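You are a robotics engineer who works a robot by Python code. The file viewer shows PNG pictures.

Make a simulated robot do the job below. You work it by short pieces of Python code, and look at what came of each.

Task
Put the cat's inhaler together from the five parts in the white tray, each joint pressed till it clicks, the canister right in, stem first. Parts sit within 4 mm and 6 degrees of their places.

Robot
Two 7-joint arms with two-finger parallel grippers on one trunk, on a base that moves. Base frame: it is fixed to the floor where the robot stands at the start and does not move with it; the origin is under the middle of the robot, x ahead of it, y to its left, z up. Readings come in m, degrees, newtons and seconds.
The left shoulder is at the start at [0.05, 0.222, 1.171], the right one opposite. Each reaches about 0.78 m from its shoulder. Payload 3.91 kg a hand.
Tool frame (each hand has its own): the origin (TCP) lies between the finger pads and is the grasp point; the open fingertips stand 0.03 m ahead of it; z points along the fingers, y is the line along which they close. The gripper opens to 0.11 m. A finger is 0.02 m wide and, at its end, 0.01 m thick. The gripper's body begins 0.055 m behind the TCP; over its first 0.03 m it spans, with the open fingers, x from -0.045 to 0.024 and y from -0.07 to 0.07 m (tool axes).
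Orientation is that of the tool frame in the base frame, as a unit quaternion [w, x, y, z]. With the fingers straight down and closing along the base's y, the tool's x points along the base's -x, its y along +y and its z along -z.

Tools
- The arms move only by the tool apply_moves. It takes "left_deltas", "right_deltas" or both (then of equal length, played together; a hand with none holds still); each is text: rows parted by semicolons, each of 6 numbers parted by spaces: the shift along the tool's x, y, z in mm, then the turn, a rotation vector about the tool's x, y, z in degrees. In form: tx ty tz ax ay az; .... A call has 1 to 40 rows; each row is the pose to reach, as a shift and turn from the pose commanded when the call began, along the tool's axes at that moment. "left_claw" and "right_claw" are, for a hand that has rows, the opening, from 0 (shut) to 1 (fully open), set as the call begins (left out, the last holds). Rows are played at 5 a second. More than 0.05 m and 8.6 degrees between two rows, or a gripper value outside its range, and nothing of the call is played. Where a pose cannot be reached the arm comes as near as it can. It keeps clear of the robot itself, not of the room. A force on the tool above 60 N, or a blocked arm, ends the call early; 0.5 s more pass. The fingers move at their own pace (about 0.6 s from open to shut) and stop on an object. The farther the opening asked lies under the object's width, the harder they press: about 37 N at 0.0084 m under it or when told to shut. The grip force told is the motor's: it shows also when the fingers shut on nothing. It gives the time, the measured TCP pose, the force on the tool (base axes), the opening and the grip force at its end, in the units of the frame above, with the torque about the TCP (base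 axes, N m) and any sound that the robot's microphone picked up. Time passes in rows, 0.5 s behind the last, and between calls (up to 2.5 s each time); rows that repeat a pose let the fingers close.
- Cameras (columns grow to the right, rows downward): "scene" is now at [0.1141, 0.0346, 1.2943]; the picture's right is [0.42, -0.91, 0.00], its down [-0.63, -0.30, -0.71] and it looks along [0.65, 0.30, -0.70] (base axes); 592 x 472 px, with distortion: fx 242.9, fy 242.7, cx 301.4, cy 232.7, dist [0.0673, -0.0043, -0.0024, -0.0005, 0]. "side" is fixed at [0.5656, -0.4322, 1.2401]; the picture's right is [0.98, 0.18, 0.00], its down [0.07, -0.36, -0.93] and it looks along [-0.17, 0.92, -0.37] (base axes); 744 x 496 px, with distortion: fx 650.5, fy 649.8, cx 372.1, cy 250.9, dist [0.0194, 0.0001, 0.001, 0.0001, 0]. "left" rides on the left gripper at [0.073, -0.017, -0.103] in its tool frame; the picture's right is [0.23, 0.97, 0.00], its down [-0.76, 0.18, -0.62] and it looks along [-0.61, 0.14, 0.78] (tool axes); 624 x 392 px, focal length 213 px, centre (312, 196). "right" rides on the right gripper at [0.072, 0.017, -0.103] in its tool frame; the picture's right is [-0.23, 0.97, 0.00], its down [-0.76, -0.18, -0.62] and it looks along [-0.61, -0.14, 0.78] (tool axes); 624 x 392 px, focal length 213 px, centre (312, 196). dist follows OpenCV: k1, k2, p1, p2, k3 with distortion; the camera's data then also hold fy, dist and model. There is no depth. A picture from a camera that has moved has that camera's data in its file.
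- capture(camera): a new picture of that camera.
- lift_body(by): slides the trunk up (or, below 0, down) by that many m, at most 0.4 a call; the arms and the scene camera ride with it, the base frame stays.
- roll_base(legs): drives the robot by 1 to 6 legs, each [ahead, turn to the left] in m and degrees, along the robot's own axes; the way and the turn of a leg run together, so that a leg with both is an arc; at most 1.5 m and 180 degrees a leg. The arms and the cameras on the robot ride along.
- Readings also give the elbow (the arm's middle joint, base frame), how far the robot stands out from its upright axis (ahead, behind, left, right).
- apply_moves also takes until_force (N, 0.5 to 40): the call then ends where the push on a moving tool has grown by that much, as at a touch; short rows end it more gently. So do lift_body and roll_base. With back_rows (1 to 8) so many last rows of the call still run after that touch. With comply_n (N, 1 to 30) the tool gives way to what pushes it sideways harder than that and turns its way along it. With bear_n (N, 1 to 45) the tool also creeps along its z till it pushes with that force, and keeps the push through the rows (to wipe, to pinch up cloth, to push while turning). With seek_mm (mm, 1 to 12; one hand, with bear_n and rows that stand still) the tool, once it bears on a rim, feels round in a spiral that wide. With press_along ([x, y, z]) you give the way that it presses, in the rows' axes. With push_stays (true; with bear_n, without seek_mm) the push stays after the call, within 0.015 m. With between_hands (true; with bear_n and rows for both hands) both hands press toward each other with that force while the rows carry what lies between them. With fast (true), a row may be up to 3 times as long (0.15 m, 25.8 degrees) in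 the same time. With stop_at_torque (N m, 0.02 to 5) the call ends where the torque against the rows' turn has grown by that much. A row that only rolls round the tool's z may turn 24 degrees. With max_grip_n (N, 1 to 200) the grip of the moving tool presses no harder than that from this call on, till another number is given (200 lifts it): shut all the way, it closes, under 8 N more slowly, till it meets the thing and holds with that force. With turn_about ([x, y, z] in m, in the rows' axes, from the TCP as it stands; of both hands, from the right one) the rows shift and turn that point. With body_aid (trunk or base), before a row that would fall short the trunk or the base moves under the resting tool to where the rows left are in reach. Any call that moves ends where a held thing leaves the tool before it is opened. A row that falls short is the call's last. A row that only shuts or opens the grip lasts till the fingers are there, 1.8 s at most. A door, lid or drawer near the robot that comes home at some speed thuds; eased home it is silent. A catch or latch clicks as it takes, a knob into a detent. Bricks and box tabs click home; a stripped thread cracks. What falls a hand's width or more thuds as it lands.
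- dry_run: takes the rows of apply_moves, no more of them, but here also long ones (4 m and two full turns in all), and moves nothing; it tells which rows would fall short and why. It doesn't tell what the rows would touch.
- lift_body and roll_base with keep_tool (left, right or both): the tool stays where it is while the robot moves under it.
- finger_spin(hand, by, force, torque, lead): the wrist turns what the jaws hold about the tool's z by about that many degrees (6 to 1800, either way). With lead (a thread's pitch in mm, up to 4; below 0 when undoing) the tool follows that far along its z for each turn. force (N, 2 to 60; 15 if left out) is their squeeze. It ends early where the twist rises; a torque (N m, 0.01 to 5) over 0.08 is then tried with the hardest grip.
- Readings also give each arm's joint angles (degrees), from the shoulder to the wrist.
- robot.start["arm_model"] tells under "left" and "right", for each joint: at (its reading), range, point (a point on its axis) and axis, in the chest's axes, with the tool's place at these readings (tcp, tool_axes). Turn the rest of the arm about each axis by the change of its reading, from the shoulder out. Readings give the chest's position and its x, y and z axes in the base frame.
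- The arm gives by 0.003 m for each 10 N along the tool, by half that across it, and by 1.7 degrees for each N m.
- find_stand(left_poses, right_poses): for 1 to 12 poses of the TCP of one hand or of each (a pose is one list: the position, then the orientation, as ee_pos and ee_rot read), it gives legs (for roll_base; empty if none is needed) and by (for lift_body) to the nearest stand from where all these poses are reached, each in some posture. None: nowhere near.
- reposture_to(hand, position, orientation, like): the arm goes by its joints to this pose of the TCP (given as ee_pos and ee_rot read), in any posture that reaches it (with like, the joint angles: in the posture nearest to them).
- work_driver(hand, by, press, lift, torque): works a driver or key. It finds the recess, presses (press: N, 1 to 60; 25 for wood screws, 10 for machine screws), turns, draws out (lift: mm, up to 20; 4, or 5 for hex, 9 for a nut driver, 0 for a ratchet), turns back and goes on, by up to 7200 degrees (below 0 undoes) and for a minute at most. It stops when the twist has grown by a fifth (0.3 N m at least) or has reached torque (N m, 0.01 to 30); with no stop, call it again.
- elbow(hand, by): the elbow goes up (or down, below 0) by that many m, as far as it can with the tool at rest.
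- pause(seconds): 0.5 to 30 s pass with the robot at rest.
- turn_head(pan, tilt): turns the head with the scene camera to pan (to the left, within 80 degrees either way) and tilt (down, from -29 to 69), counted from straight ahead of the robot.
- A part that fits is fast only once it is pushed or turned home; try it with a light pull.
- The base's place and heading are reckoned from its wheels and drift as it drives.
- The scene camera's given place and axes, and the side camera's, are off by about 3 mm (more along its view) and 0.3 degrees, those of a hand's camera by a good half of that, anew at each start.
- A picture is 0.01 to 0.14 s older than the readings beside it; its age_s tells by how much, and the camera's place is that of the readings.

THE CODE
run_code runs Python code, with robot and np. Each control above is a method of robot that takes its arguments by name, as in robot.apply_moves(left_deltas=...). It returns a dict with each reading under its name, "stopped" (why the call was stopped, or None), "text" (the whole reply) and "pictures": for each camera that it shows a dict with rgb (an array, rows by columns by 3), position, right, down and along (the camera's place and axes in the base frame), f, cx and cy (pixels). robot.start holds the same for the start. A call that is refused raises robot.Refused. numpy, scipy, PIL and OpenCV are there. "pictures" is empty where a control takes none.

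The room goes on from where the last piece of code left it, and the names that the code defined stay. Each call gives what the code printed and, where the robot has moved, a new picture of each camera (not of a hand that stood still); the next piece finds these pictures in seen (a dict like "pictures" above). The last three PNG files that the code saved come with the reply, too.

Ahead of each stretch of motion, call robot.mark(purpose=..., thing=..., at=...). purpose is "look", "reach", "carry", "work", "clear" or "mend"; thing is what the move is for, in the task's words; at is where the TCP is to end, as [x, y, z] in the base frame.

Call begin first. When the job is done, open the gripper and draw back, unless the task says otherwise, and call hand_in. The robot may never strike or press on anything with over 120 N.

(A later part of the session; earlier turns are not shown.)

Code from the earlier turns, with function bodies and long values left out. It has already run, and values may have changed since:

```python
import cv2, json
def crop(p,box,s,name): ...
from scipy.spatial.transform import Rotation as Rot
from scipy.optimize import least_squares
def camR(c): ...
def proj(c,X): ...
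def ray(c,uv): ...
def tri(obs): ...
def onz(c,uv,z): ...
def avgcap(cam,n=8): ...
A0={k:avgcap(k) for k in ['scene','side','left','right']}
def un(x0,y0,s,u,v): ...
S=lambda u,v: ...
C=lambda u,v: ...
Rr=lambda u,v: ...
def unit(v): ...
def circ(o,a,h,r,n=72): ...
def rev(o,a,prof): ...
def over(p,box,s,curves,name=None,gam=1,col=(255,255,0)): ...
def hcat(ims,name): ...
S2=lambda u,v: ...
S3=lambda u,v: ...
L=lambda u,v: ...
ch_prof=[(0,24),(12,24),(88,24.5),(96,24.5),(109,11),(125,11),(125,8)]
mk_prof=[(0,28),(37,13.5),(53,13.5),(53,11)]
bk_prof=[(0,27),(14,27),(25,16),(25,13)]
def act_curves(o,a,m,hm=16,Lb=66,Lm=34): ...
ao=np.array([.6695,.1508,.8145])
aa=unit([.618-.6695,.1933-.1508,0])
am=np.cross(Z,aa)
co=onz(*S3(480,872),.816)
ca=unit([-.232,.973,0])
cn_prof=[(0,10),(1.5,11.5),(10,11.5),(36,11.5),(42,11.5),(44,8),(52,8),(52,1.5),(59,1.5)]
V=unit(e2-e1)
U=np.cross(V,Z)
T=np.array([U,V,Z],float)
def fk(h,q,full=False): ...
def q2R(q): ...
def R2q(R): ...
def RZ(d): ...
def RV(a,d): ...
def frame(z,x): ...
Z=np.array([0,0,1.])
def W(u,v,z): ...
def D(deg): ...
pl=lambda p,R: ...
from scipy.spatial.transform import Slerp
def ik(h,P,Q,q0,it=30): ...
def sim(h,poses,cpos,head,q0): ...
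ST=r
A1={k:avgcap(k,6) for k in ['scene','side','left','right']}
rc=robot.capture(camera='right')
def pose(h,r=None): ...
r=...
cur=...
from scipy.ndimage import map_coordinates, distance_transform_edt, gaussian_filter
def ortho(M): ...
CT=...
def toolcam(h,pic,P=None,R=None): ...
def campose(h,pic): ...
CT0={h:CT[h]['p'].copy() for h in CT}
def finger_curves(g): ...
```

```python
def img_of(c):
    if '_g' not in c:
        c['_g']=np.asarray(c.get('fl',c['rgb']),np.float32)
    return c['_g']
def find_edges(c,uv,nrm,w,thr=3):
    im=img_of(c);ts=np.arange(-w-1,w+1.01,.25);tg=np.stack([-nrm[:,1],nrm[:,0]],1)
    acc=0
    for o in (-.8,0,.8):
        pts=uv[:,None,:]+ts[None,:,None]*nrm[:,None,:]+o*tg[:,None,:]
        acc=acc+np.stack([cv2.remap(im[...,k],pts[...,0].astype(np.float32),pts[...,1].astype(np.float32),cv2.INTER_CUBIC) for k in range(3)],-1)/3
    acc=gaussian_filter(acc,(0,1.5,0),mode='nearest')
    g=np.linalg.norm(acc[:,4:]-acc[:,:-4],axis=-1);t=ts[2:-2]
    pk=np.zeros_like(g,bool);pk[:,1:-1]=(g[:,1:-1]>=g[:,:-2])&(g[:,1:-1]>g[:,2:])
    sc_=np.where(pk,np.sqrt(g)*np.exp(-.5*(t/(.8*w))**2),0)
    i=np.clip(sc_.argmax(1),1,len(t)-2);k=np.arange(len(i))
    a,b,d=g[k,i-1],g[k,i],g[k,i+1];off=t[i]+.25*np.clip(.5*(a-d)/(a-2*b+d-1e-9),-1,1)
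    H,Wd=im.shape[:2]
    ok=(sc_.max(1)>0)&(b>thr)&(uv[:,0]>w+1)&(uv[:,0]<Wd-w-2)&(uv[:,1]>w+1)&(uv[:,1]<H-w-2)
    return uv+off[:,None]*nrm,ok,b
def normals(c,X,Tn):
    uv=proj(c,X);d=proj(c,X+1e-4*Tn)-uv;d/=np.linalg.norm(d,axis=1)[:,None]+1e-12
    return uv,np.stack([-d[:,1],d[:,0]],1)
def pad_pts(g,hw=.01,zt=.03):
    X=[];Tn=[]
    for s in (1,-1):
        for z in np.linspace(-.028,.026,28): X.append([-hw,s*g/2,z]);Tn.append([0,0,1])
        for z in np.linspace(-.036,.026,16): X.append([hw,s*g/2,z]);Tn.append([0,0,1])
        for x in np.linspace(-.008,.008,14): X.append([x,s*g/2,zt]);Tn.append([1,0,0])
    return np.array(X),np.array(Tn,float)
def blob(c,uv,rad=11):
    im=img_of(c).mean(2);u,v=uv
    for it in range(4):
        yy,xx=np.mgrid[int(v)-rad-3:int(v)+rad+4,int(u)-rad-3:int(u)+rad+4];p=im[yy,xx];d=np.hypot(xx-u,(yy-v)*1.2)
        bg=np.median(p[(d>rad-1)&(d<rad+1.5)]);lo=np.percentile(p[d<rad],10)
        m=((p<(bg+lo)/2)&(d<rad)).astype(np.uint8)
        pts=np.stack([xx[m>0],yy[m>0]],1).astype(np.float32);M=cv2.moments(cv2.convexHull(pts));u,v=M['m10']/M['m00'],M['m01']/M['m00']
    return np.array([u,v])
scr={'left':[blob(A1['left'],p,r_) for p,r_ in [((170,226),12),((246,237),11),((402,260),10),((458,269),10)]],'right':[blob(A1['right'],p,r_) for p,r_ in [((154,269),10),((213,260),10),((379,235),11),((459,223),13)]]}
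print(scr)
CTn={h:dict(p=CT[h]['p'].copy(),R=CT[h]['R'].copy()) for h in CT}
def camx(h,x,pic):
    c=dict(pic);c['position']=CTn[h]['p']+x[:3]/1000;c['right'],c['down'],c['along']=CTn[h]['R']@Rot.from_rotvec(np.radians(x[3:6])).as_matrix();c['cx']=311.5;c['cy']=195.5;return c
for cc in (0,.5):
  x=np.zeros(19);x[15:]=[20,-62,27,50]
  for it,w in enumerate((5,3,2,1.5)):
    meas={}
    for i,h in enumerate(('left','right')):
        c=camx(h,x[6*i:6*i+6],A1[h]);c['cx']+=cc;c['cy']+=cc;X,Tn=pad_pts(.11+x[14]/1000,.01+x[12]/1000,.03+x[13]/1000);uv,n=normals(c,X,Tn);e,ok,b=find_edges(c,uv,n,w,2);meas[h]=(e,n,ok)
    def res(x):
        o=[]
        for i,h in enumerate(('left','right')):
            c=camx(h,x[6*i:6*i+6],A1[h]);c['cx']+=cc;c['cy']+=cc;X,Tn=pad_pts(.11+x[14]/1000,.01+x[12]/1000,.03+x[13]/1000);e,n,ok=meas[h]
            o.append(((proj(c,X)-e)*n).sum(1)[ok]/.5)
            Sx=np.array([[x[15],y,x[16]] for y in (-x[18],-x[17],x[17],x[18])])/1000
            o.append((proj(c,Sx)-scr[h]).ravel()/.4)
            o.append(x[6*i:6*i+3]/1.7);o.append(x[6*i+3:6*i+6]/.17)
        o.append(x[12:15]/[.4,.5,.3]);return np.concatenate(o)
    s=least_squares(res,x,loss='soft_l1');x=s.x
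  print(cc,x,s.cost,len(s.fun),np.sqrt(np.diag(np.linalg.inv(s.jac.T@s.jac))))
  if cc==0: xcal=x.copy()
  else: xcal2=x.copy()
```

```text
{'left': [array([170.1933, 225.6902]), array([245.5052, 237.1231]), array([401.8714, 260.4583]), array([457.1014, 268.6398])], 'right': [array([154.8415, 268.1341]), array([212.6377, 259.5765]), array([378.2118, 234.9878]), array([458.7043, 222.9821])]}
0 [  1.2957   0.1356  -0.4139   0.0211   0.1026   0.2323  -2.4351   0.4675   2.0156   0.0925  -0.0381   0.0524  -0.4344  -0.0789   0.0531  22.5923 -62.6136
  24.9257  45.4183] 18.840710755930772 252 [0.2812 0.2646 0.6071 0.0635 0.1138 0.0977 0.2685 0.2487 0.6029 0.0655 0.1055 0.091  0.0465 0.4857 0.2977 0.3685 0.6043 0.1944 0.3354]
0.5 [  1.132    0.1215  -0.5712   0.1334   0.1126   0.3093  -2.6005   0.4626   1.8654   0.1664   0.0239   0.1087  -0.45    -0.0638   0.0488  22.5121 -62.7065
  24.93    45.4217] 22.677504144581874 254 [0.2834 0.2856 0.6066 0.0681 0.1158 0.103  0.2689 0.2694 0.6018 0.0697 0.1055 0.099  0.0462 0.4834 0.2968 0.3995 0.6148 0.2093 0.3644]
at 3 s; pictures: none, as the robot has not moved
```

```python
for i,h in enumerate(('left','right')):
    CT[h]['p']=CTn[h]['p']+xcal[6*i:6*i+3]/1000;CT[h]['R']=CTn[h]['R']@Rot.from_rotvec(np.radians(xcal[6*i+3:6*i+6])).as_matrix()
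def toolcam(h,pic,P=None,R=None):
    P=np.zeros(3) if P is None else P; R=np.eye(3) if R is None else R
    img_of(pic);c=dict(pic);c['position']=P+R@CT[h]['p'];c['right'],c['down'],c['along']=CT[h]['R']@R.T;c['cx']=311.5;c['cy']=195.5;return c
def campose(h,pic):
    R=camR(pic).T@CTn[h]['R'];return pic['position']-R@CTn[h]['p'],R
def best(h,pic,r=None):
    p1,R1=pose(h,r);p2,R2=campose(h,pic);return (p1+p2)/2,ortho(R1+R2)
def movecam(c,x,piv=None):
    c=dict(c);Rm=Rot.from_rotvec(np.radians(x[3:6])).as_matrix();piv=c['position'] if piv is None else piv
    M=camR(c)@Rm.T;c['position']=piv+Rm@(c['position']-piv)+np.array(x[:3])/1000;c['right'],c['down'],c['along']=M;return c
class Rev:
    def __init__(s,o,a,outer,inner=(),circles=(),sil=None,occ=True):
        s.o=np.array(o,float);s.a=unit(a);s.outer=np.array(outer,float);s.inner=np.array(inner,float).reshape(-1,2);s.circles=list(circles);s.occ=occ
        s.sil=range(len(outer)-1) if sil is None else sil
    def pts(s,cp,nc=48,ns=8):
        d=cp-s.o;ch=d@s.a;e1=d-ch*s.a;cr=np.linalg.norm(e1);e1=e1/cr;e2=np.cross(s.a,e1);X=[];Tn=[];ok=[]
        t=np.linspace(0,2*np.pi,nc,endpoint=False)
        for h,r in s.circles:
            X.append(s.o+s.a*h/1000+r/1000*(np.outer(np.cos(t),e1)+np.outer(np.sin(t),e2)));Tn.append(np.outer(-np.sin(t),e1)+np.outer(np.cos(t),e2));ok.append(np.ones(nc,bool))
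        for i in s.sil:
            n=ns
            if isinstance(i,tuple): i,n=i
            (h0,r0),(h1,r1)=s.outer[i]/1000,s.outer[i+1]/1000
            k=(r1-r0)/(h1-h0+1e-9);cf=(r0-k*(h0-ch))/cr;v=abs(cf)<1;cf=np.clip(cf,-1,1)
            f=(np.arange(n)+.5)/n
            for sg in (1,-1):
                e=cf*e1+sg*np.sqrt(1-cf*cf)*e2;p0=s.o+s.a*h0+r0*e;p1=s.o+s.a*h1+r1*e
                X.append(p0+np.outer(f,p1-p0));Tn.append(np.tile(unit(p1-p0),(n,1)));ok.append(np.full(n,v))
        return np.vstack(X),np.vstack(Tn),np.concatenate(ok)
    def inside(s,X,m=.12):
        d=(X-s.o)*1000;h=d@s.a;r=np.linalg.norm(d-h[...,None]*s.a,axis=-1)
        ins=(h>s.outer[0,0]+m)&(h<s.outer[-1,0]-m)&(r<np.interp(h,s.outer[:,0],s.outer[:,1])-m)
        if len(s.inner): ins&=r>np.interp(h,s.inner[:,0],s.inner[:,1])+m
        return ins
class Hand:
    occ=True
    def __init__(s,P,R,g): s.P=P;s.R=R;s.g=g
    def inside(s,X,m=.0012):
        q=(X-s.P)@s.R;x,y,z=q[...,0],np.abs(q[...,1]),q[...,2];g=s.g/2
        return ((np.abs(x)<.01+m)&(y>g-m)&(y<g+.0105+m)&(z<.03+m)&(z>-.06))|((np.abs(x)<.0125+m)&(y>g+.003)&(y<g+.016+m)&(z<.006+m)&(z>-.06))|((np.abs(x)<.0225+m)&(y<.066)&(z<-.054+m)&(z>-.12))|((np.hypot(x,y)<.045)&(z<-.115)&(z>-.25))
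def visible(cp,X,occ):
    d=cp-X;Ln=np.linalg.norm(d,axis=1);d/=Ln[:,None];ts=np.r_[np.arange(.0006,.03,.0006),np.arange(.03,.32,.002)]
    Pp=X[:,None,:]+np.minimum(ts[None,:],Ln[:,None]-.02)[...,None]*d[:,None,:];v=np.ones(len(X),bool)
    for o in occ:
        if o.occ: v&=~o.inside(Pp).any(1)
    return v
def fit(build,x0,sig,ws=(4,2.5,1.5,1.2),thr=4,verbose=True,xinit=None):
    # build(x) -> list of views (cam, parts, occluders)
    x0=np.array(x0,float);x=x0.copy() if xinit is None else np.array(xinit,float);sig=np.array(sig,float)
    for w in ws:
        M=[]
        for c,parts,occ in build(x):
            X,Tn,ok=[np.concatenate(a) for a in zip(*[p.pts(c['position']) for p in parts])]
            ok=ok&visible(c['position'],X,list(parts)+list(occ))&((X-c['position'])@camR(c)[2]>.02)
            uv,n=normals(c,X,Tn);e,ok2,b=find_edges(c,np.clip(uv,-50,900),n,w,thr);M.append((e,n,ok&ok2,np.sqrt(np.clip(b/25,0,1)),ok))
        def res(x):
            o=[]
            for (c,parts,occ),(e,n,ok,wt,_) in zip(build(x),M):
                X=np.vstack([p.pts(c['position'])[0] for p in parts]);o.append((((proj(c,X)-e)*n).sum(1)*wt)[ok]/.35)
            o=np.concatenate(o);k=max(1,w/1.5);o=np.sign(o)*k*np.sqrt(np.log1p((o/k)**2))
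            return np.r_[o*.6,(x-x0)/sig]
        s=least_squares(res,x,diff_step=None,x_scale=sig,max_nfev=25);x=s.x
    sdv=np.sqrt(np.diag(np.linalg.inv(s.jac.T@s.jac)))
    if verbose: print('x',np.round(x,2),'\nsd',np.round(sdv,2),'n',[int(m[2].sum()) for m in M],'rms %.2f'%np.sqrt(np.mean(s.fun**2)))
    fit.last=(build(x),M);return x
def showfit(name,idx=None,pad=12,size=620,gam=.7):
    ims=[]
    for j,((c,parts,occ),(e,n,ok,wt,vis)) in enumerate(zip(*fit.last)):
        if (idx is not None and j not in idx) or vis.sum()==0: continue
        X=np.vstack([p.pts(c['position'])[0] for p in parts]);uv=proj(c,X);H,Wd=c['rgb'].shape[:2]
        x0,y0=np.maximum(uv[vis].min(0)-pad,0).astype(int);x1,y1=np.minimum(uv[vis].max(0)+pad,[Wd,H]).astype(int)
        if x1<=x0 or y1<=y0: continue
        s=max(1,int(size/max(x1-x0,y1-y0)));im=over(c,(x0,y0,x1,y1),s,[],gam=gam)
        for p,k in zip(uv[vis],ok[vis]): cv2.circle(im,tuple(np.round(((p-[x0,y0]+.5)*s-.5)*16).astype(int).tolist()),20,(255,255,0) if k else (255,0,0),-1,cv2.LINE_AA,4)
        ims.append(im)
    hcat(ims,name)
def Back(o,a,R=27.3,h1=14,rc=16,h2=25.5,ri=13.2): return Rev(o,a,[(0,R),(h1,R),(h1+.01,rc),(h2,rc)],[(0,24.2),(11,24.2),(11.01,ri),(h2,ri)],[(0,R),(h1,R),(h2,rc),(h2,ri)],[0,2])
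def Mask(o,a,R=27.5,H=53,ri=11.2,rc=13.4): return Rev(o,a,[(0,R),(8,R-.7),(16,R-3),(26,R-7.5),(H-15,rc),(H,rc)],[(0,26),(H-16,9),(H-15,ri),(H,ri)],[(0,R),(H,rc),(H,ri)],[4])
def Cap(o,a,R=24.5,h0=87,h1=95,h2=107.5,H=125,rs=10.8,ri=8.2): return Rev(o,a,[(h0,R),(h1,R),(h2,rs),(H-1,rs),(H,rs-1)],[(h0,23),(h1,23),(h2,ri),(H,ri)],[(h0,R),(h1,R),(H-1,rs),(H,ri)],[(0,4),1,2])
def Tube(o,a,R=24,hr=11): return Rev(o,a,[(0,R),(87,R)],[],[(0,R)],[(0,20)],occ=False)
def Act(j,a,m,Lo=48,Lc=18,R=14.3,Lm=36,Rm=13,ri=12.3,rmi=10.5):
    return [Rev(j,a,[(-Lc,R-2),(-Lc+2,R),(Lo,R)],[(-Lc,-1),(-Lc+3,-1),(-Lc+3.01,ri),(Lo,ri)],[(-Lc,R-2),(-Lc+2,R),(Lo,R),(Lo,ri)],[(1,24)]),Rev(j,m,[(0,Rm),(Lm-1,Rm),(Lm,Rm-1)],[(0,-1),(10,-1),(10.01,rmi),(Lm,rmi)],[(Lm-1,Rm),(Lm,rmi)],[(0,14)])]
for A in (A0,A1):
    for v in A.values(): img_of(v)
v1={h:toolcam(h,A1[h],*best(h,A1[h])) for h in ('left','right')};v1['scene']=A1['scene']
v0={h:toolcam(h,A0[h],*best(h,A0[h],robot.start)) for h in ('left','right')};v0['scene']=A0['scene'];v0['side']=A0['side']
PIV=np.array([.58,.24,.82])
def world(x):
    bk=W(x[0]/1e3,x[1]/1e3,x[6]/1e3);mk=W(x[2]/1e3,x[3]/1e3,x[6]/1e3);ch=W(x[4]/1e3,x[5]/1e3,x[6]/1e3)
    return [Back(bk,Z,*x[7:12]),Mask(mk,Z,*x[12:16]),Cap(ch,Z,*x[16:23]),Tube(ch,Z,x[23])]+Act(W(*x[24:27]/1e3),D(x[27]),D(x[27]+x[28]),*x[29:36])
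def build(x):
    ps=world(x);o=[]
    for i,(c,occ) in enumerate([(v1['right'],[]),(v1['scene'],[]),(v1['left'],[]),(v0['side'],[]),(v0['scene'],[]),(v0['right'],[Hand(*pose('right',robot.start),.11)])]):
        o.append((movecam(c,np.r_[x[36+3*i:39+3*i],0,0,0]),ps,occ))
    return o
x0=np.r_[547.5,204,657.5,147,664.3,80,800.5, 27.3,14,16,25.5,13.2, 27.5,53,11.2,13.4, 24.5,87,95,107.5,125,10.8,8.2,24, 674,-9,819,126,105, 48,18,14.3,36,13,12.3,10.5, np.zeros(9),[1,-3,0]*3]
sg=np.r_[[5]*7,[1.5]*17,5,5,5,5,5,[2]*7,[1]*3,[3]*3,[1]*3,[5]*9]
xw=fit(build,x0,sg,ws=(3,2,1.5,1.2))
showfit('a.png',[0],size=1100);showfit('b.png',[3],size=1300);showfit('c.png',[1],size=1300)
```

```text
x [550.61 206.04 661.88 149.62 665.32  80.38 801.63  27.54  12.36  16.61  24.38  13.3   28.9   52.03  11.52  11.46  23.82  87.02  94.49 109.14 125.87   7.68
   7.67  23.18 676.32  -5.44 815.59 128.46  94.53  48.37  17.94  13.82  34.16  11.68  13.09  10.98  -0.15  -0.34  -0.37   2.82  -3.11   1.37  -0.55  -0.04
   0.26   2.38   2.3   -1.3    0.37  -4.09   2.34   1.53  -0.05   0.35] 
sd [0.69 0.66 0.84 0.69 0.84 0.75 1.22 0.09 0.24 0.1  0.2  0.09 0.16 0.23 0.1  0.1  0.1  0.3  0.31 0.67 0.36 0.1  0.11 0.13 0.88 0.92 1.2  0.19 0.67 0.39 0.38
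 0.08 0.17 0.13 0.15 0.13 0.69 0.7  0.71 0.76 0.82 0.8  0.71 0.81 0.71 0.79 2.13 0.77 1.1  1.04 0.86 0.71 1.01 0.79] n [866, 882, 514, 773, 874, 634] rms 0.47
at 3 s; pictures: a.png, b.png, c.png
```

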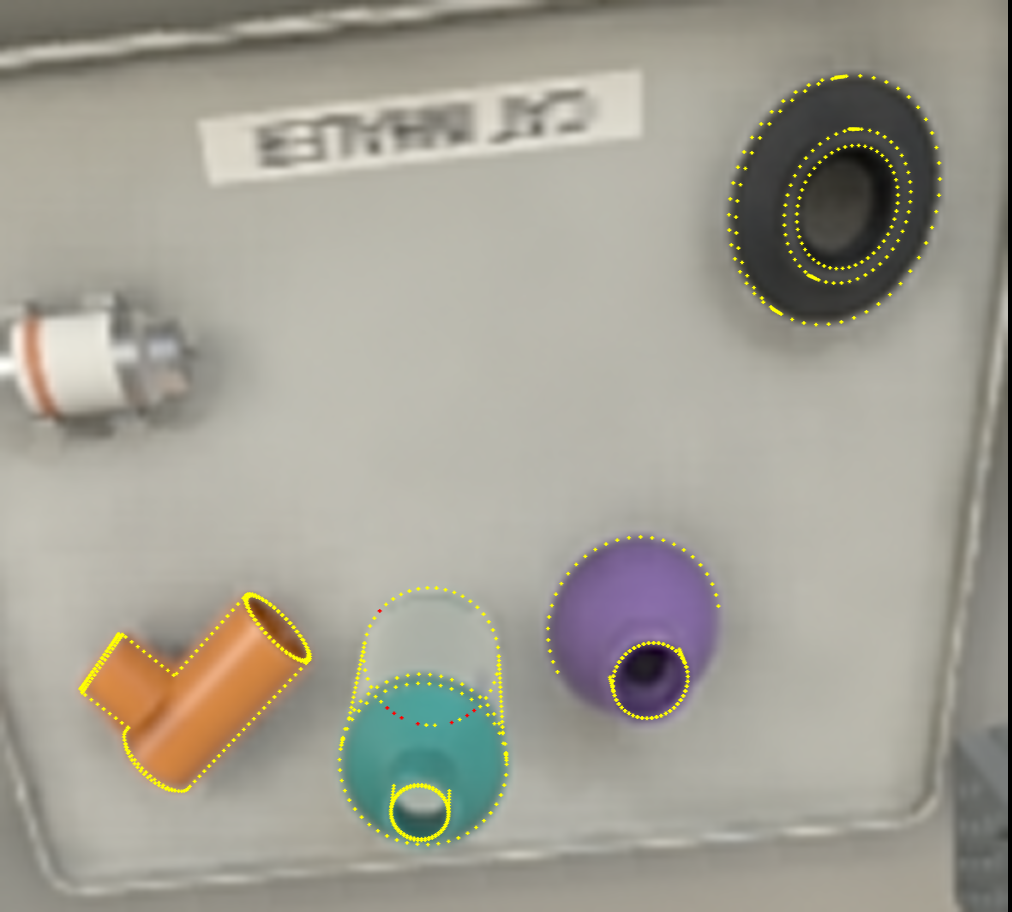

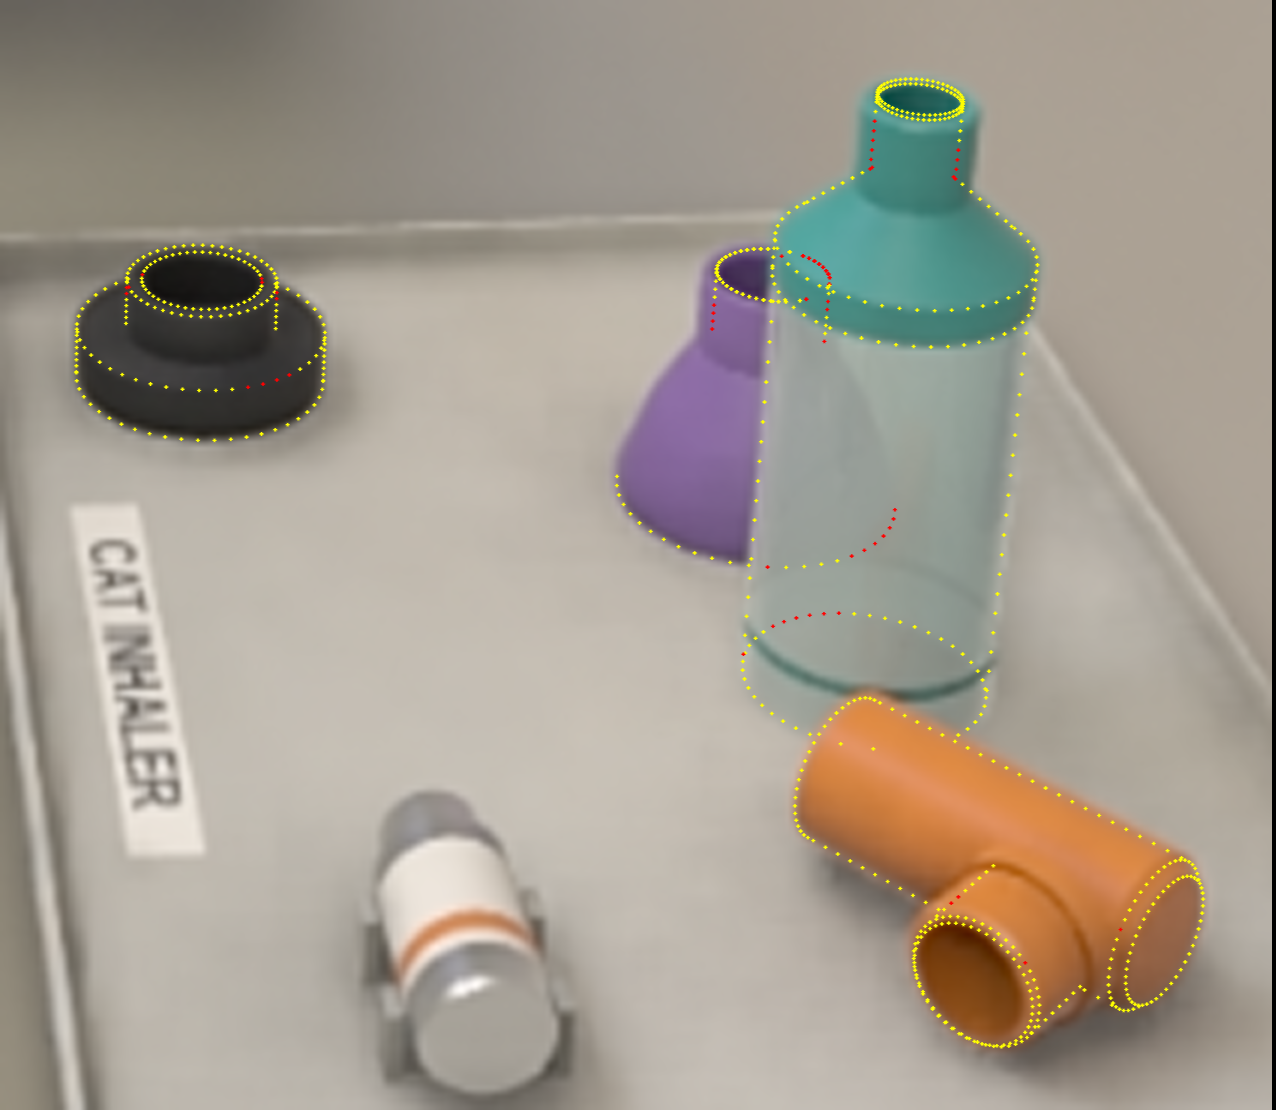

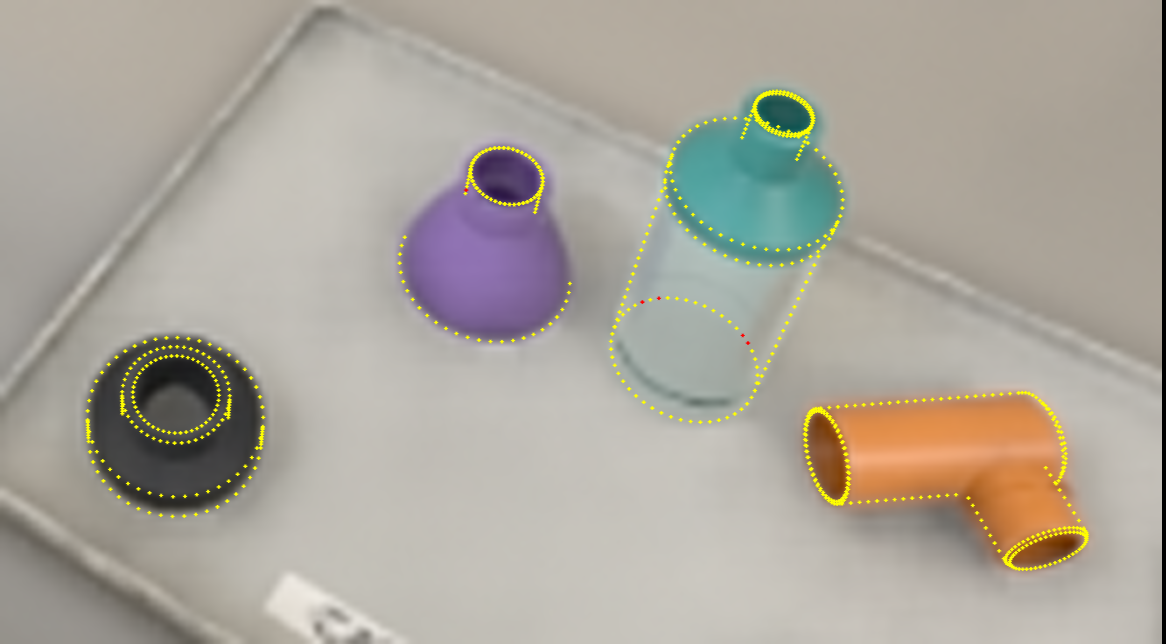

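```python
CMD={h:best(h,A1[h]) for h in ('left','right')}
VAR={h:.5**2 for h in CMD}
LOG=[]
def path(p0,R0,wps,n=None,v=.034,w=6.8,ease=True,sm=.18):
    Ps=np.array([p0]+[a[0] for a in wps]);Rs=Rot.from_matrix([R0]+[a[1] for a in wps])
    c=np.array([max(np.linalg.norm(Ps[i+1]-Ps[i])/v,np.degrees((Rs[i].inv()*Rs[i+1]).magnitude())/w,1e-3) for i in range(len(wps))])
    k=np.r_[0,np.cumsum(c)];need=int(np.ceil(k[-1]*(1.2 if ease else 1)))+(1 if ease else 0);k=k/k[-1]
    if n is None: return need
    t=np.linspace(0,1,401);P=np.stack([np.interp(t,k,Ps[:,j]) for j in range(3)],1);q=Slerp(k,Rs)(np.clip(t,0,k[-1])).as_quat()
    for i in range(1,len(q)):
        if q[i]@q[i-1]<0:q[i]=-q[i]
    Y=np.c_[P,q]
    if len(wps)>1:
        E=np.vstack([2*Y[0]-Y[:0:-1],Y,2*Y[-1]-Y[-2::-1]]);Y=gaussian_filter(E,(400*sm*np.diff(k).min()*2,0))[400:801]
    if ease:
        sp=np.clip(np.minimum(t,1-t)/.17,0,1);s=np.cumsum(sp);s=(s-s[0])/(s[-1]-s[0])
    else: s=t
    ss=np.interp(np.arange(1,n+1)/n,t,s);Y=np.stack([np.interp(ss,t,Y[:,j]) for j in range(7)],1)
    out=[(y[:3],Rot.from_quat(y[3:]).as_matrix()) for y in Y];out[-1]=(np.array(wps[-1][0]),wps[-1][1]);return out
def rows(h,seq):
    p0,R0=CMD[h]
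    return '; '.join(' '.join('%.3f'%a for a in np.r_[R0.T@(p-p0)*1000,np.degrees(Rot.from_matrix(R0.T@R).as_rotvec())]) for p,R in seq)
def plan(n=None,hold=0,**kw):
    hs={h:kw.pop(h) for h in ('left','right') if h in kw}
    n=n or min(40-hold,max(path(*CMD[h],w_,**kw) for h,w_ in hs.items()))
    o={h:path(*CMD[h],w_,n=n,**kw) for h,w_ in hs.items()}
    return {h:s+[s[-1]]*hold for h,s in o.items()}
def brief(r):
    print('t',r['time_s'],'stopped:',r['stopped'])
    for h in ('left','right'):
        p,R=pose(h,r)
        print(' ',h,'uvz',np.round(T@p*1000,1),'-cmd',np.round(T@(p-CMD[h][0])*1000,1),np.round(T@np.degrees(Rot.from_matrix(R@CMD[h][1].T).as_rotvec()),2),'F',np.round(T@r[h+'_contact_force'],1),'M',np.round(T@r[h+'_moment'],2),'open',r[h+'_opening'],r[h+'_finger_force'],'q',r[h+'_joint angles'],'elb',np.round(T@r[h+'_elbow'],2))
    for l in r['text'].split('\n'):
        if not l.startswith(('left_','right_','time_s','trunk','robot x','stands','chest axes','head')): print('  >',l)
def play(seqs,**kw):
    global ST
    r=robot.apply_moves(**{h+'_deltas':rows(h,s) for h,s in seqs.items()},**kw);ST=r
    for h,s in seqs.items(): CMD[h]=s[-1]
    LOG.append((dict(CMD),{k:v for k,v in r.items() if k!='pictures'},{h:campose(h,r['pictures'][h]) for h in CMD if h in r['pictures']}))
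    brief(r);return r
def dry(seqs): print(robot.dry_run(**{h+'_deltas':rows(h,s) for h,s in seqs.items()})['text'])
FL=.8016
Lch=[(W(.5506,.206,.90),frame(-Z,D(190))),(W(.5506,.206,.845),frame(-Z,D(190))),(W(.55,.21,.92),frame(-Z,D(210))),(W(.58,.17,1.03),frame(-V,Z)),(W(.662,.15,1.04),frame(-Z,-V)),(W(.662,.15,.99),frame(-Z,-V)),(W(.565,-.03,.84),frame(-Z,-V)),(W(.52,.08,1.05),frame(D(-60),Z))]
Rch=[(W(.665,.08,.975),frame(-Z,D(180))),(W(.664,.084,.895),frame(-Z,D(180))),(W(.66,.07,1.0),frame(-Z,D(180))),(W(.58,.02,1.03),frame(V,-U)),(W(.661,.017,.84),frame(-Z,D(128))),(W(.52,.04,.98),frame(D(65),Z)),(W(.63,.13,1.02),frame(V,-U*.966+Z*.26))]
dry({'left':Lch});dry({'right':Rch})
```

```text
left hand would fall short: row 1, 2, 3, 4, 5, 6, 7, 8 (row 1: joint 1, 2 at its end (1 is at the shoulder); short by 0.013 m and 0.0 degrees; another posture of the arm reaches the last pose; with body_aid the robot looks for a place from which the rows are in reach)
every row is in reach
at 3 s; pictures: scene, side
```

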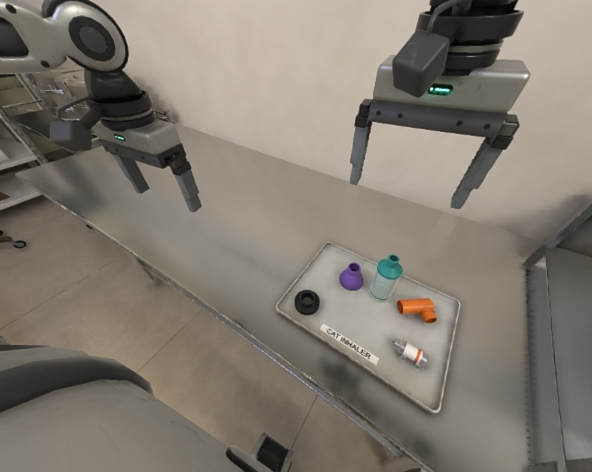

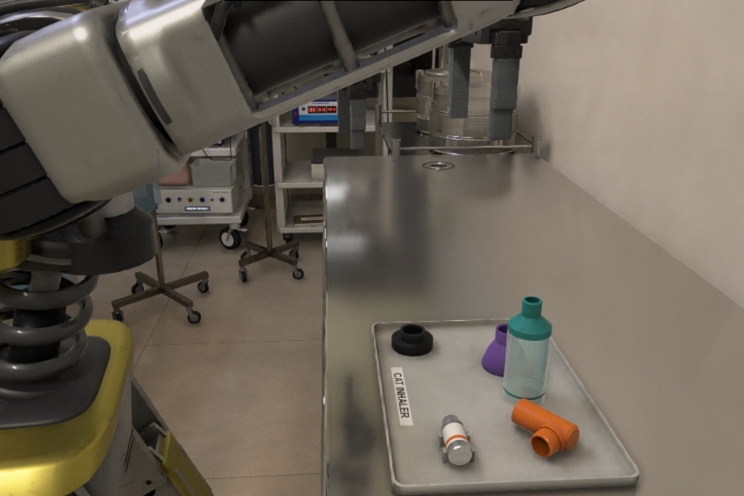

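```python
cp=np.array(ST['chest position']);HD=21.85;Rc=RZ(HD)
def toch(P,Q): return Rc.T@(P-cp),Rc.T@Q
def tow(h,q):
    p,R,pts,ax=fk(h,q,True);return T@(Rc@p+cp),T@Rc@R,T@(Rc@pts[3]+cp)
PL=(W(.5506,.206,.91),frame(-Z,D(200)))
for g in ([60,40,-70,100,100,-70,0],[60,40,70,100,100,-70,0],[50,60,-50,100,100,-70,0],[50,60,50,100,100,-70,0]):
    q,e=ik('left',*toch(*PL),g,60);print(np.round(q),e,tow('left',q)[2])
q,e=ik('left',*toch(*PL),[60,40,-70,100,100,-70,0],60);qL=q
for t in np.linspace(0,1,9):
    p,R,el=tow('left',np.array(ST['left_joint angles'])*(1-t)+t*q);print(p,R[:,2],el)
sim('left',[('bk',W(.5506,.206,.845),frame(-Z,D(200))),('up',W(.55,.21,.92),frame(-Z,D(210))),('join',W(.58,.17,1.03),frame(-V,Z)),('overmask',W(.657,.151,1.04),frame(-Z,-V)),('mask',W(.657,.151,.99),frame(-Z,-V)),('can',W(.565,-.03,.84),frame(-Z,-V)),('ins',W(.52,.08,1.05),frame(D(-60),Z))],cp,HD,q)
sim('left',[('join',W(.58,.17,1.03),frame(-V,-U)),('overmask',W(.657,.151,1.04),frame(-Z,-U)),('mask',W(.657,.151,.99),frame(-Z,-U)),('can',W(.565,-.03,.84),frame(-Z,V)),('ins',W(.52,.08,1.05),frame(D(-60),-Z))],cp,HD,q)
```

```text
[ 72.  43. -84. 117.  76. -91.  86.] 6.162734137264088e-16 [0.4152 0.461  1.1018]
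[  50.   37.  -58.  117.   64. -108.   79.] 2.9058180829725355e-16 [0.3945 0.4353 1.0198]
[ 64.  41. -74. 117.  72. -97.  84.] 2.5340854858857054e-16 [0.4079 0.4553 1.0709]
[  52.   37.  -60.  117.   65. -107.   80.] 2.767840947265093e-16 [0.3963 0.4387 1.0263]
[0.48   0.4575 1.0604] [ 0.0001  0.0011 -1.    ] [0.201  0.5318 1.2533]
[0.475  0.4581 1.0255] [ 0.0013 -0.0763 -0.9971] [0.194 0.54  1.212]
[0.4788 0.4419 0.9904] [-0.0046 -0.1499 -0.9887] [0.2005 0.5434 1.171 ]
[0.4899 0.4116 0.9599] [-0.0189 -0.208  -0.9779] [0.2197 0.5418 1.1342]
[0.5051 0.3712 0.9369] [-0.0393 -0.2398 -0.97  ] [0.2497 0.5353 1.1049]
[0.5206 0.3255 0.922 ] [-0.0591 -0.2371 -0.9697] [0.2879 0.5237 1.0859]
[0.5336 0.2795 0.914 ] [-0.0673 -0.1952 -0.9785] [0.3307 0.5073 1.0789]
[0.5433 0.2383 0.9107] [-0.0513 -0.1144 -0.9921] [0.3743 0.4864 1.0844]
[0.5506 0.206  0.91  ] [ 0. -0. -1.] [0.4152 0.461  1.1018]
left bk [ 68.  41. -91. 112.  69. -82.  85.] err 0.000 elbow [0.4133 0.4556 1.0823]
left up [ 77.  44. -88. 118.  79. -89.  96.] err 0.000 elbow [0.416  0.4655 1.1207]
left join [ 43.  54. -54. 101. 154. -59.  90.] err 0.000 elbow [0.324  0.4931 1.04  ]
left overmask [ 97.  23. -89.  88.  97. -94. 147.] err 0.000 elbow [0.484  0.3809 1.2071]
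left mask [ 96.  23. -96.  89.  96. -86. 147.] err 0.000 elbow [0.4847 0.3819 1.1975]
left can [  77.   -4. -103.   84.   78.  -77.  172.] err 0.004 elbow [0.5106 0.2444 1.101 ]
left ins [  4.  37. -28. 140.  69. -32. 154.] err 0.023 elbow [0.23   0.4191 0.9282]
left join [ 36.  51. -45. 101. 147. -61.   5.] err 0.000 elbow [0.3189 0.4827 1.0186]
left overmask [ 93.  23. -83.  88.  92. -98.  57.] err 0.000 elbow [0.4864 0.3801 1.1875]
left mask [ 93.  23. -92.  89.  92. -89.  57.] err 0.000 elbow [0.4851 0.383  1.1829]
left can [  78.   -4. -104.   84.   79.  -76.   -7.] err 0.000 elbow [0.5114 0.2437 1.1047]
left ins [ 31.  57. -59. 140.  23.  -9.  31.] err 0.000 elbow [0.2869 0.4967 1.0237]
at 3 s; pictures: none, as the robot has not moved
```

```python
PL=(W(.5506,.206,.905),frame(-Z,D(188)))
qL,e=ik('left',*toch(*PL),qL,30)
robot.mark(purpose="reach",thing="black back piece of the inhaler",at=W(.5506,.206,.846).tolist())
ST=robot.reposture_to(hand='left',position=PL[0].tolist(),orientation=R2q(PL[1]),like=[float(a) for a in qL])
CMD['left']=PL;brief(ST)
```

```text
t 6.0 stopped: None
  left uvz [551.7 205.9 905.7] -cmd [ 1.1 -0.1  0.7] [ 0.01  0.11 -0.34] F [ 0.4 -0.4 -0.7] M [-0.01  0.03  0.01] open 0.11 0.1 q [72.1, 42.5, -84.6, 116.5, 75.3, -89.8, 73.5] elb [0.42 0.46 1.1 ]
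  right uvz [ 596.1  100.4 1146.9] -cmd [0.4 0.  0.3] [-0.01  0.04  0.  ] F [-0.8 -0.2  0. ] M [ 0.01 -0.03 -0.03] open 0.11 0.0 q [111.0, 8.3, -84.7, 83.9, -69.9, 100.1, -101.7] elb [ 0.56 -0.18  1.28]
  > chest position: [0.1905, 0.0676, 1.1707]
at 6 s; pictures: scene, left, side
```

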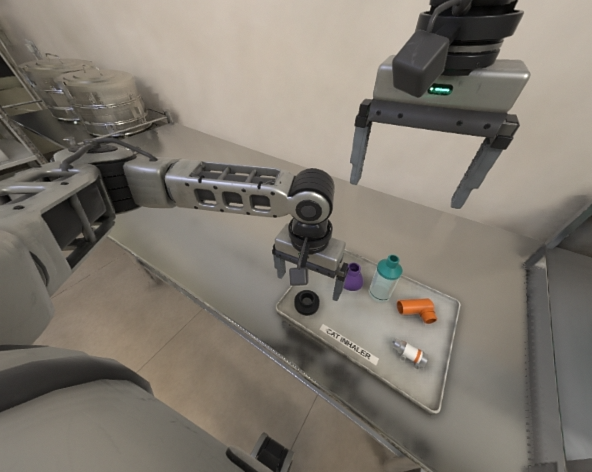

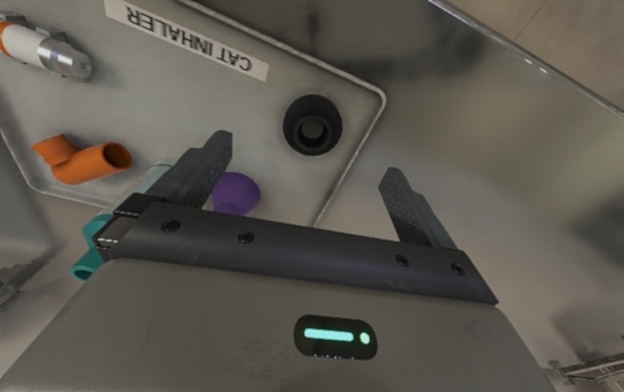

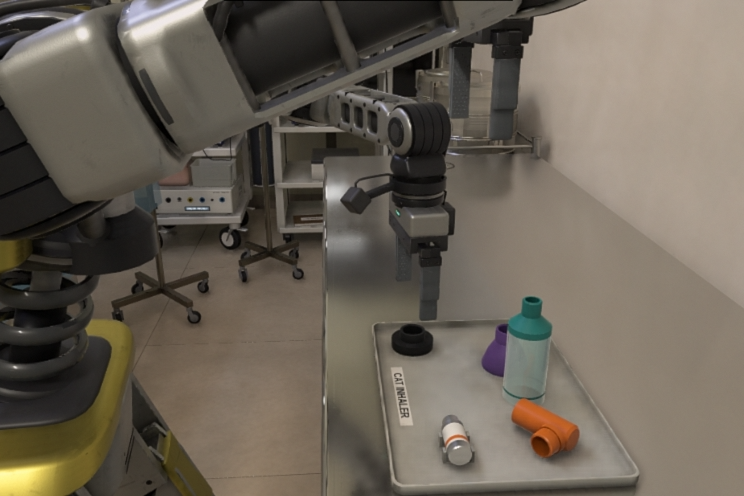

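```python
A2={k:avgcap(k,5) for k in ['left','side']}
print(T@campose('left',A2['left'])[0],T@campose('left',seen['left'])[0])
Pl,Rl=best('left',A2['left']);v2l=toolcam('left',A2['left'],Pl,Rl)
cams=[v2l,v1['right'],v1['left'],v0['side'],v1['scene']]
def build(x):
    ps=[Back(W(*x[:3]/1e3),Z,*x[3:8])]
    return [(cams[0],ps,[])]+[(movecam(c,np.r_[x[8+3*i:11+3*i],0,0,0]),ps,[]) for i,c in enumerate(cams[1:])]
xb=fit(build,np.r_[550.6,206,801.6,27.5,12.5,16.5,24.5,13.3,xw[36:39],xw[42:45],xw[45:48],xw[39:42]],[5]*3+[1]*5+[1]*6+[3]*6)
showfit('a.png',[0,3])
over(A2['left'],(0,0,170,200),6,[],'b.png',gam=.7)
over(A2['left'],(270,85,355,165),10,[],'c.png',gam=.5)
```

```text
[0.5513 0.2071 0.9058] [0.5513 0.2071 0.9058]
x [550.76 207.01 802.9   27.58  11.92  13.44  23.31  13.48  -0.25   1.06   0.02  -0.38   0.75   0.92   2.18   4.99  -2.17   2.1   -2.56   2.97] 
sd [0.29 0.13 0.85 0.1  0.39 0.08 0.36 0.09 0.27 0.24 0.86 0.41 0.64 0.69 0.45 2.32 1.25 0.81 0.8  1.86] n [182, 197, 191, 184, 199] rms 0.45
at 6 s; pictures: a.png, b.png, c.png
```

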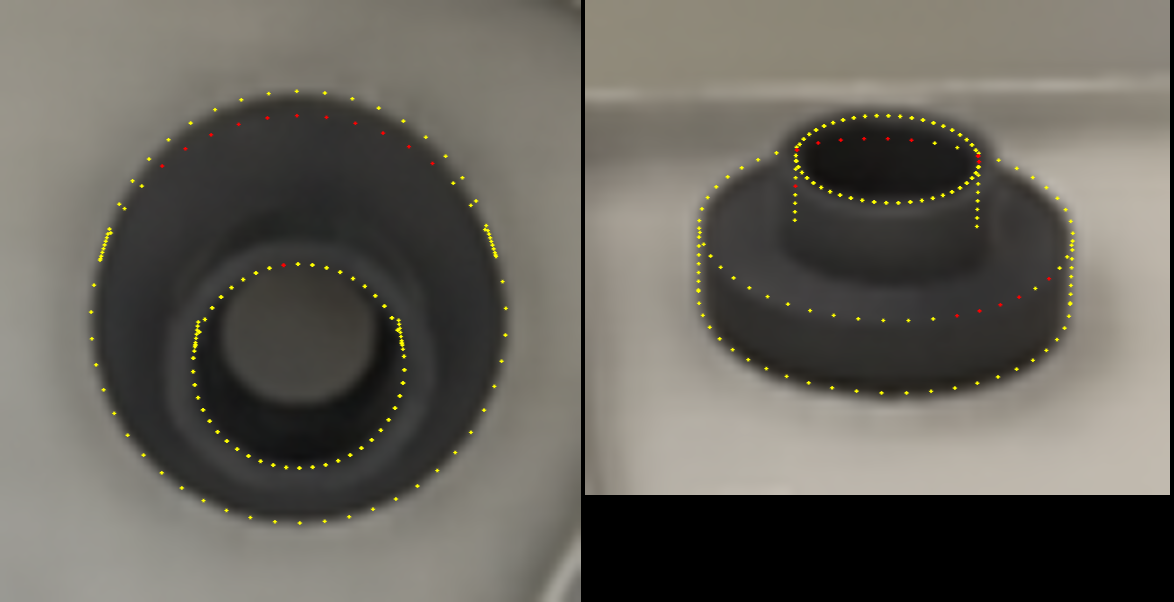

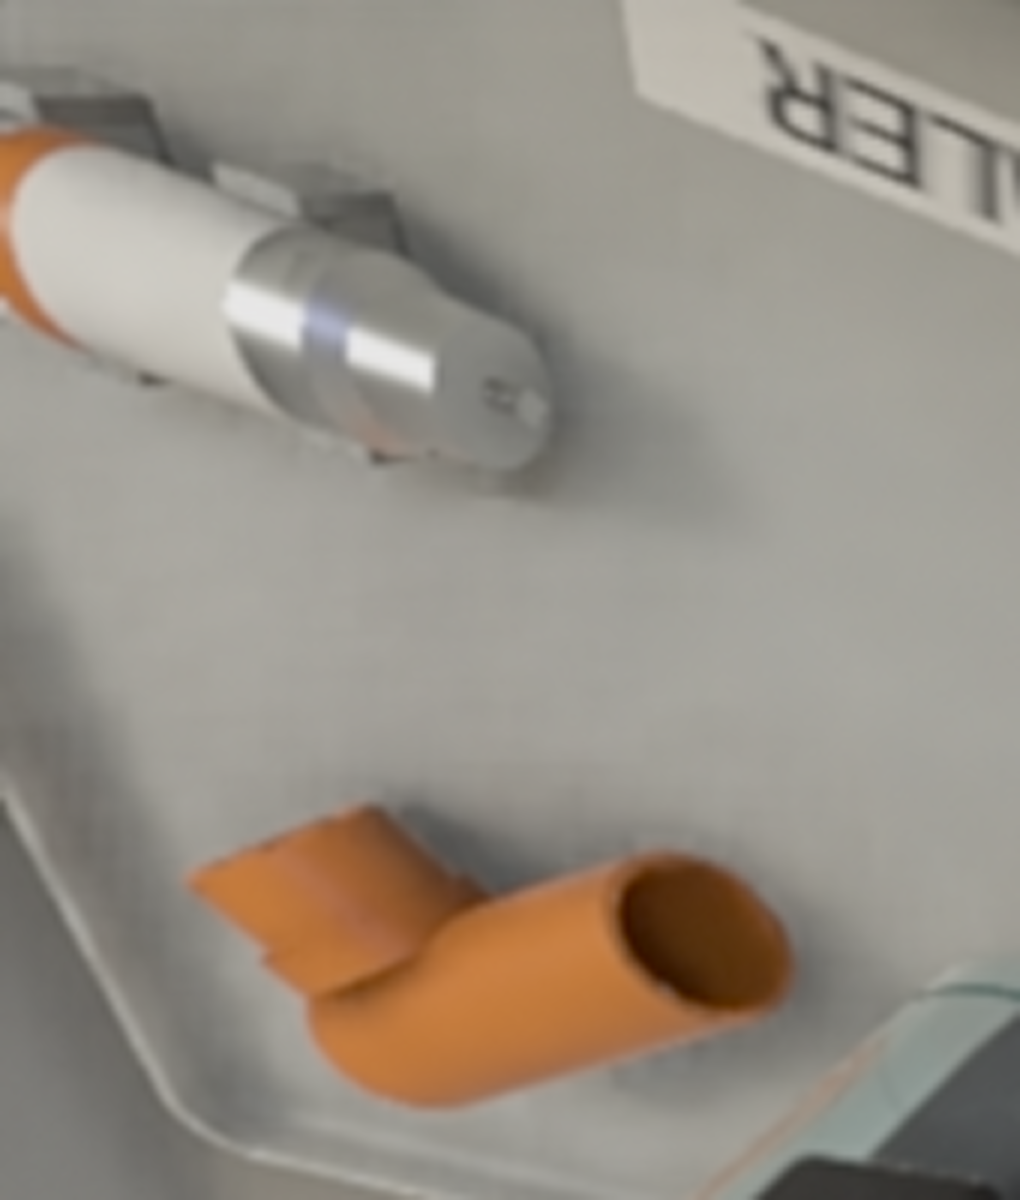

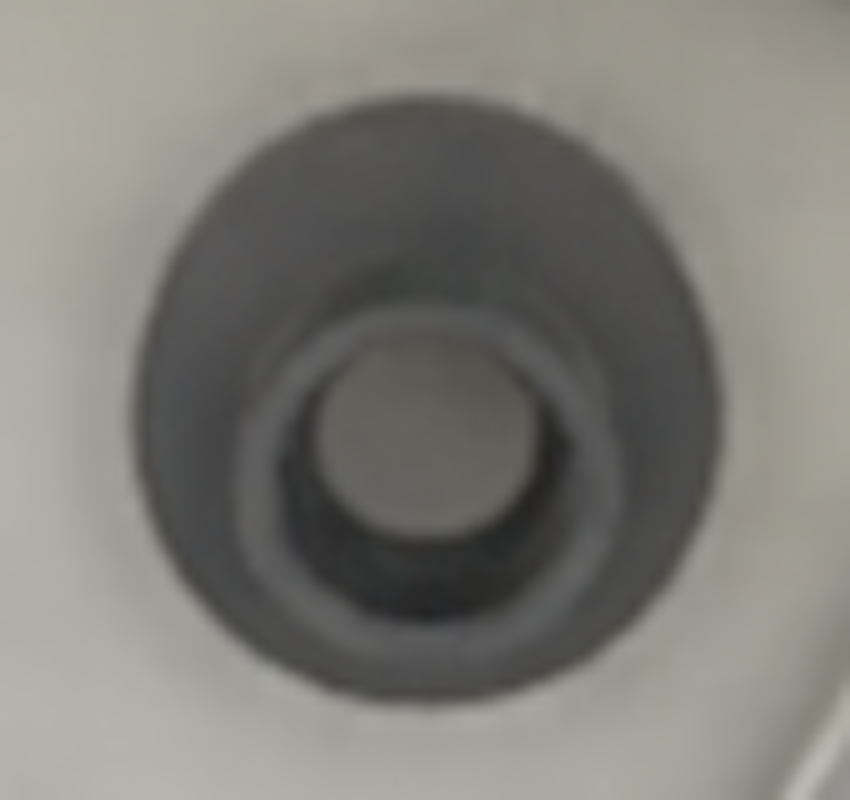

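```python
CMD['left']=(Pl,ortho(Rl+PL[1]))
RLb=frame(-Z,D(188));RRc=frame(-Z,D(192))
s=plan(left=[(W(.5508,.207,.848),RLb)],right=[(W(.6653,.0806,.995),RRc),(W(.6653,.0806,.891),RRc)],v=.026)
print([np.round(T@p*1000) for p,R in s['right']]);dry(s)
robot.mark(purpose="reach",thing="clear chamber (right hand) and black back piece (left hand)",at=s['right'][-1][0].tolist())
r=play(s,left_claw=.048/.11,right_claw=.066/.11)
```

```text
[array([ 598.,  100., 1142.]), array([ 604.,   98., 1129.]), array([ 613.,   95., 1108.]), array([ 623.,   93., 1087.]), array([ 633.,   90., 1066.]), array([ 642.,   87., 1045.]), array([ 651.,   85., 1023.]), array([ 657.,   83., 1001.]), array([662.,  82., 979.]), array([664.,  81., 956.]), array([665.,  81., 933.]), array([665.,  81., 910.]), array([665.,  81., 896.]), array([665.,  81., 891.])]
every row is in reach
t 9.2 stopped: None
  left uvz [550.3 205.3 846.5] -cmd [-0.5 -1.7 -1.5] [0.01 0.11 0.25] F [ 0.1 -0.3  1.1] M [ 0.01 -0.01 -0.02] open 0.0478 0.1 q [65.7, 41.5, -88.0, 112.5, 67.9, -84.0, 72.3] elb [0.41 0.46 1.07]
  right uvz [667.1  80.1 891.9] -cmd [ 1.8 -0.5  0.9] [ 0.12  0.11 -0.11] F [0.  0.5 0.1] M [ 0.02  0.03 -0.03] open 0.0655 0.2 q [85.2, 10.0, -100.4, 77.0, -92.1, 77.9, -116.6] elb [ 0.58 -0.19  1.14]
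  > left joints allow a turn about the tool's z of: [250.0, -120.0]
  > right joints allow a turn about the tool's z of: [290.0, -50.0]
  > chest position: [0.1905, 0.0674, 1.1708]
at 9 s; pictures: scene, right, left, side
```

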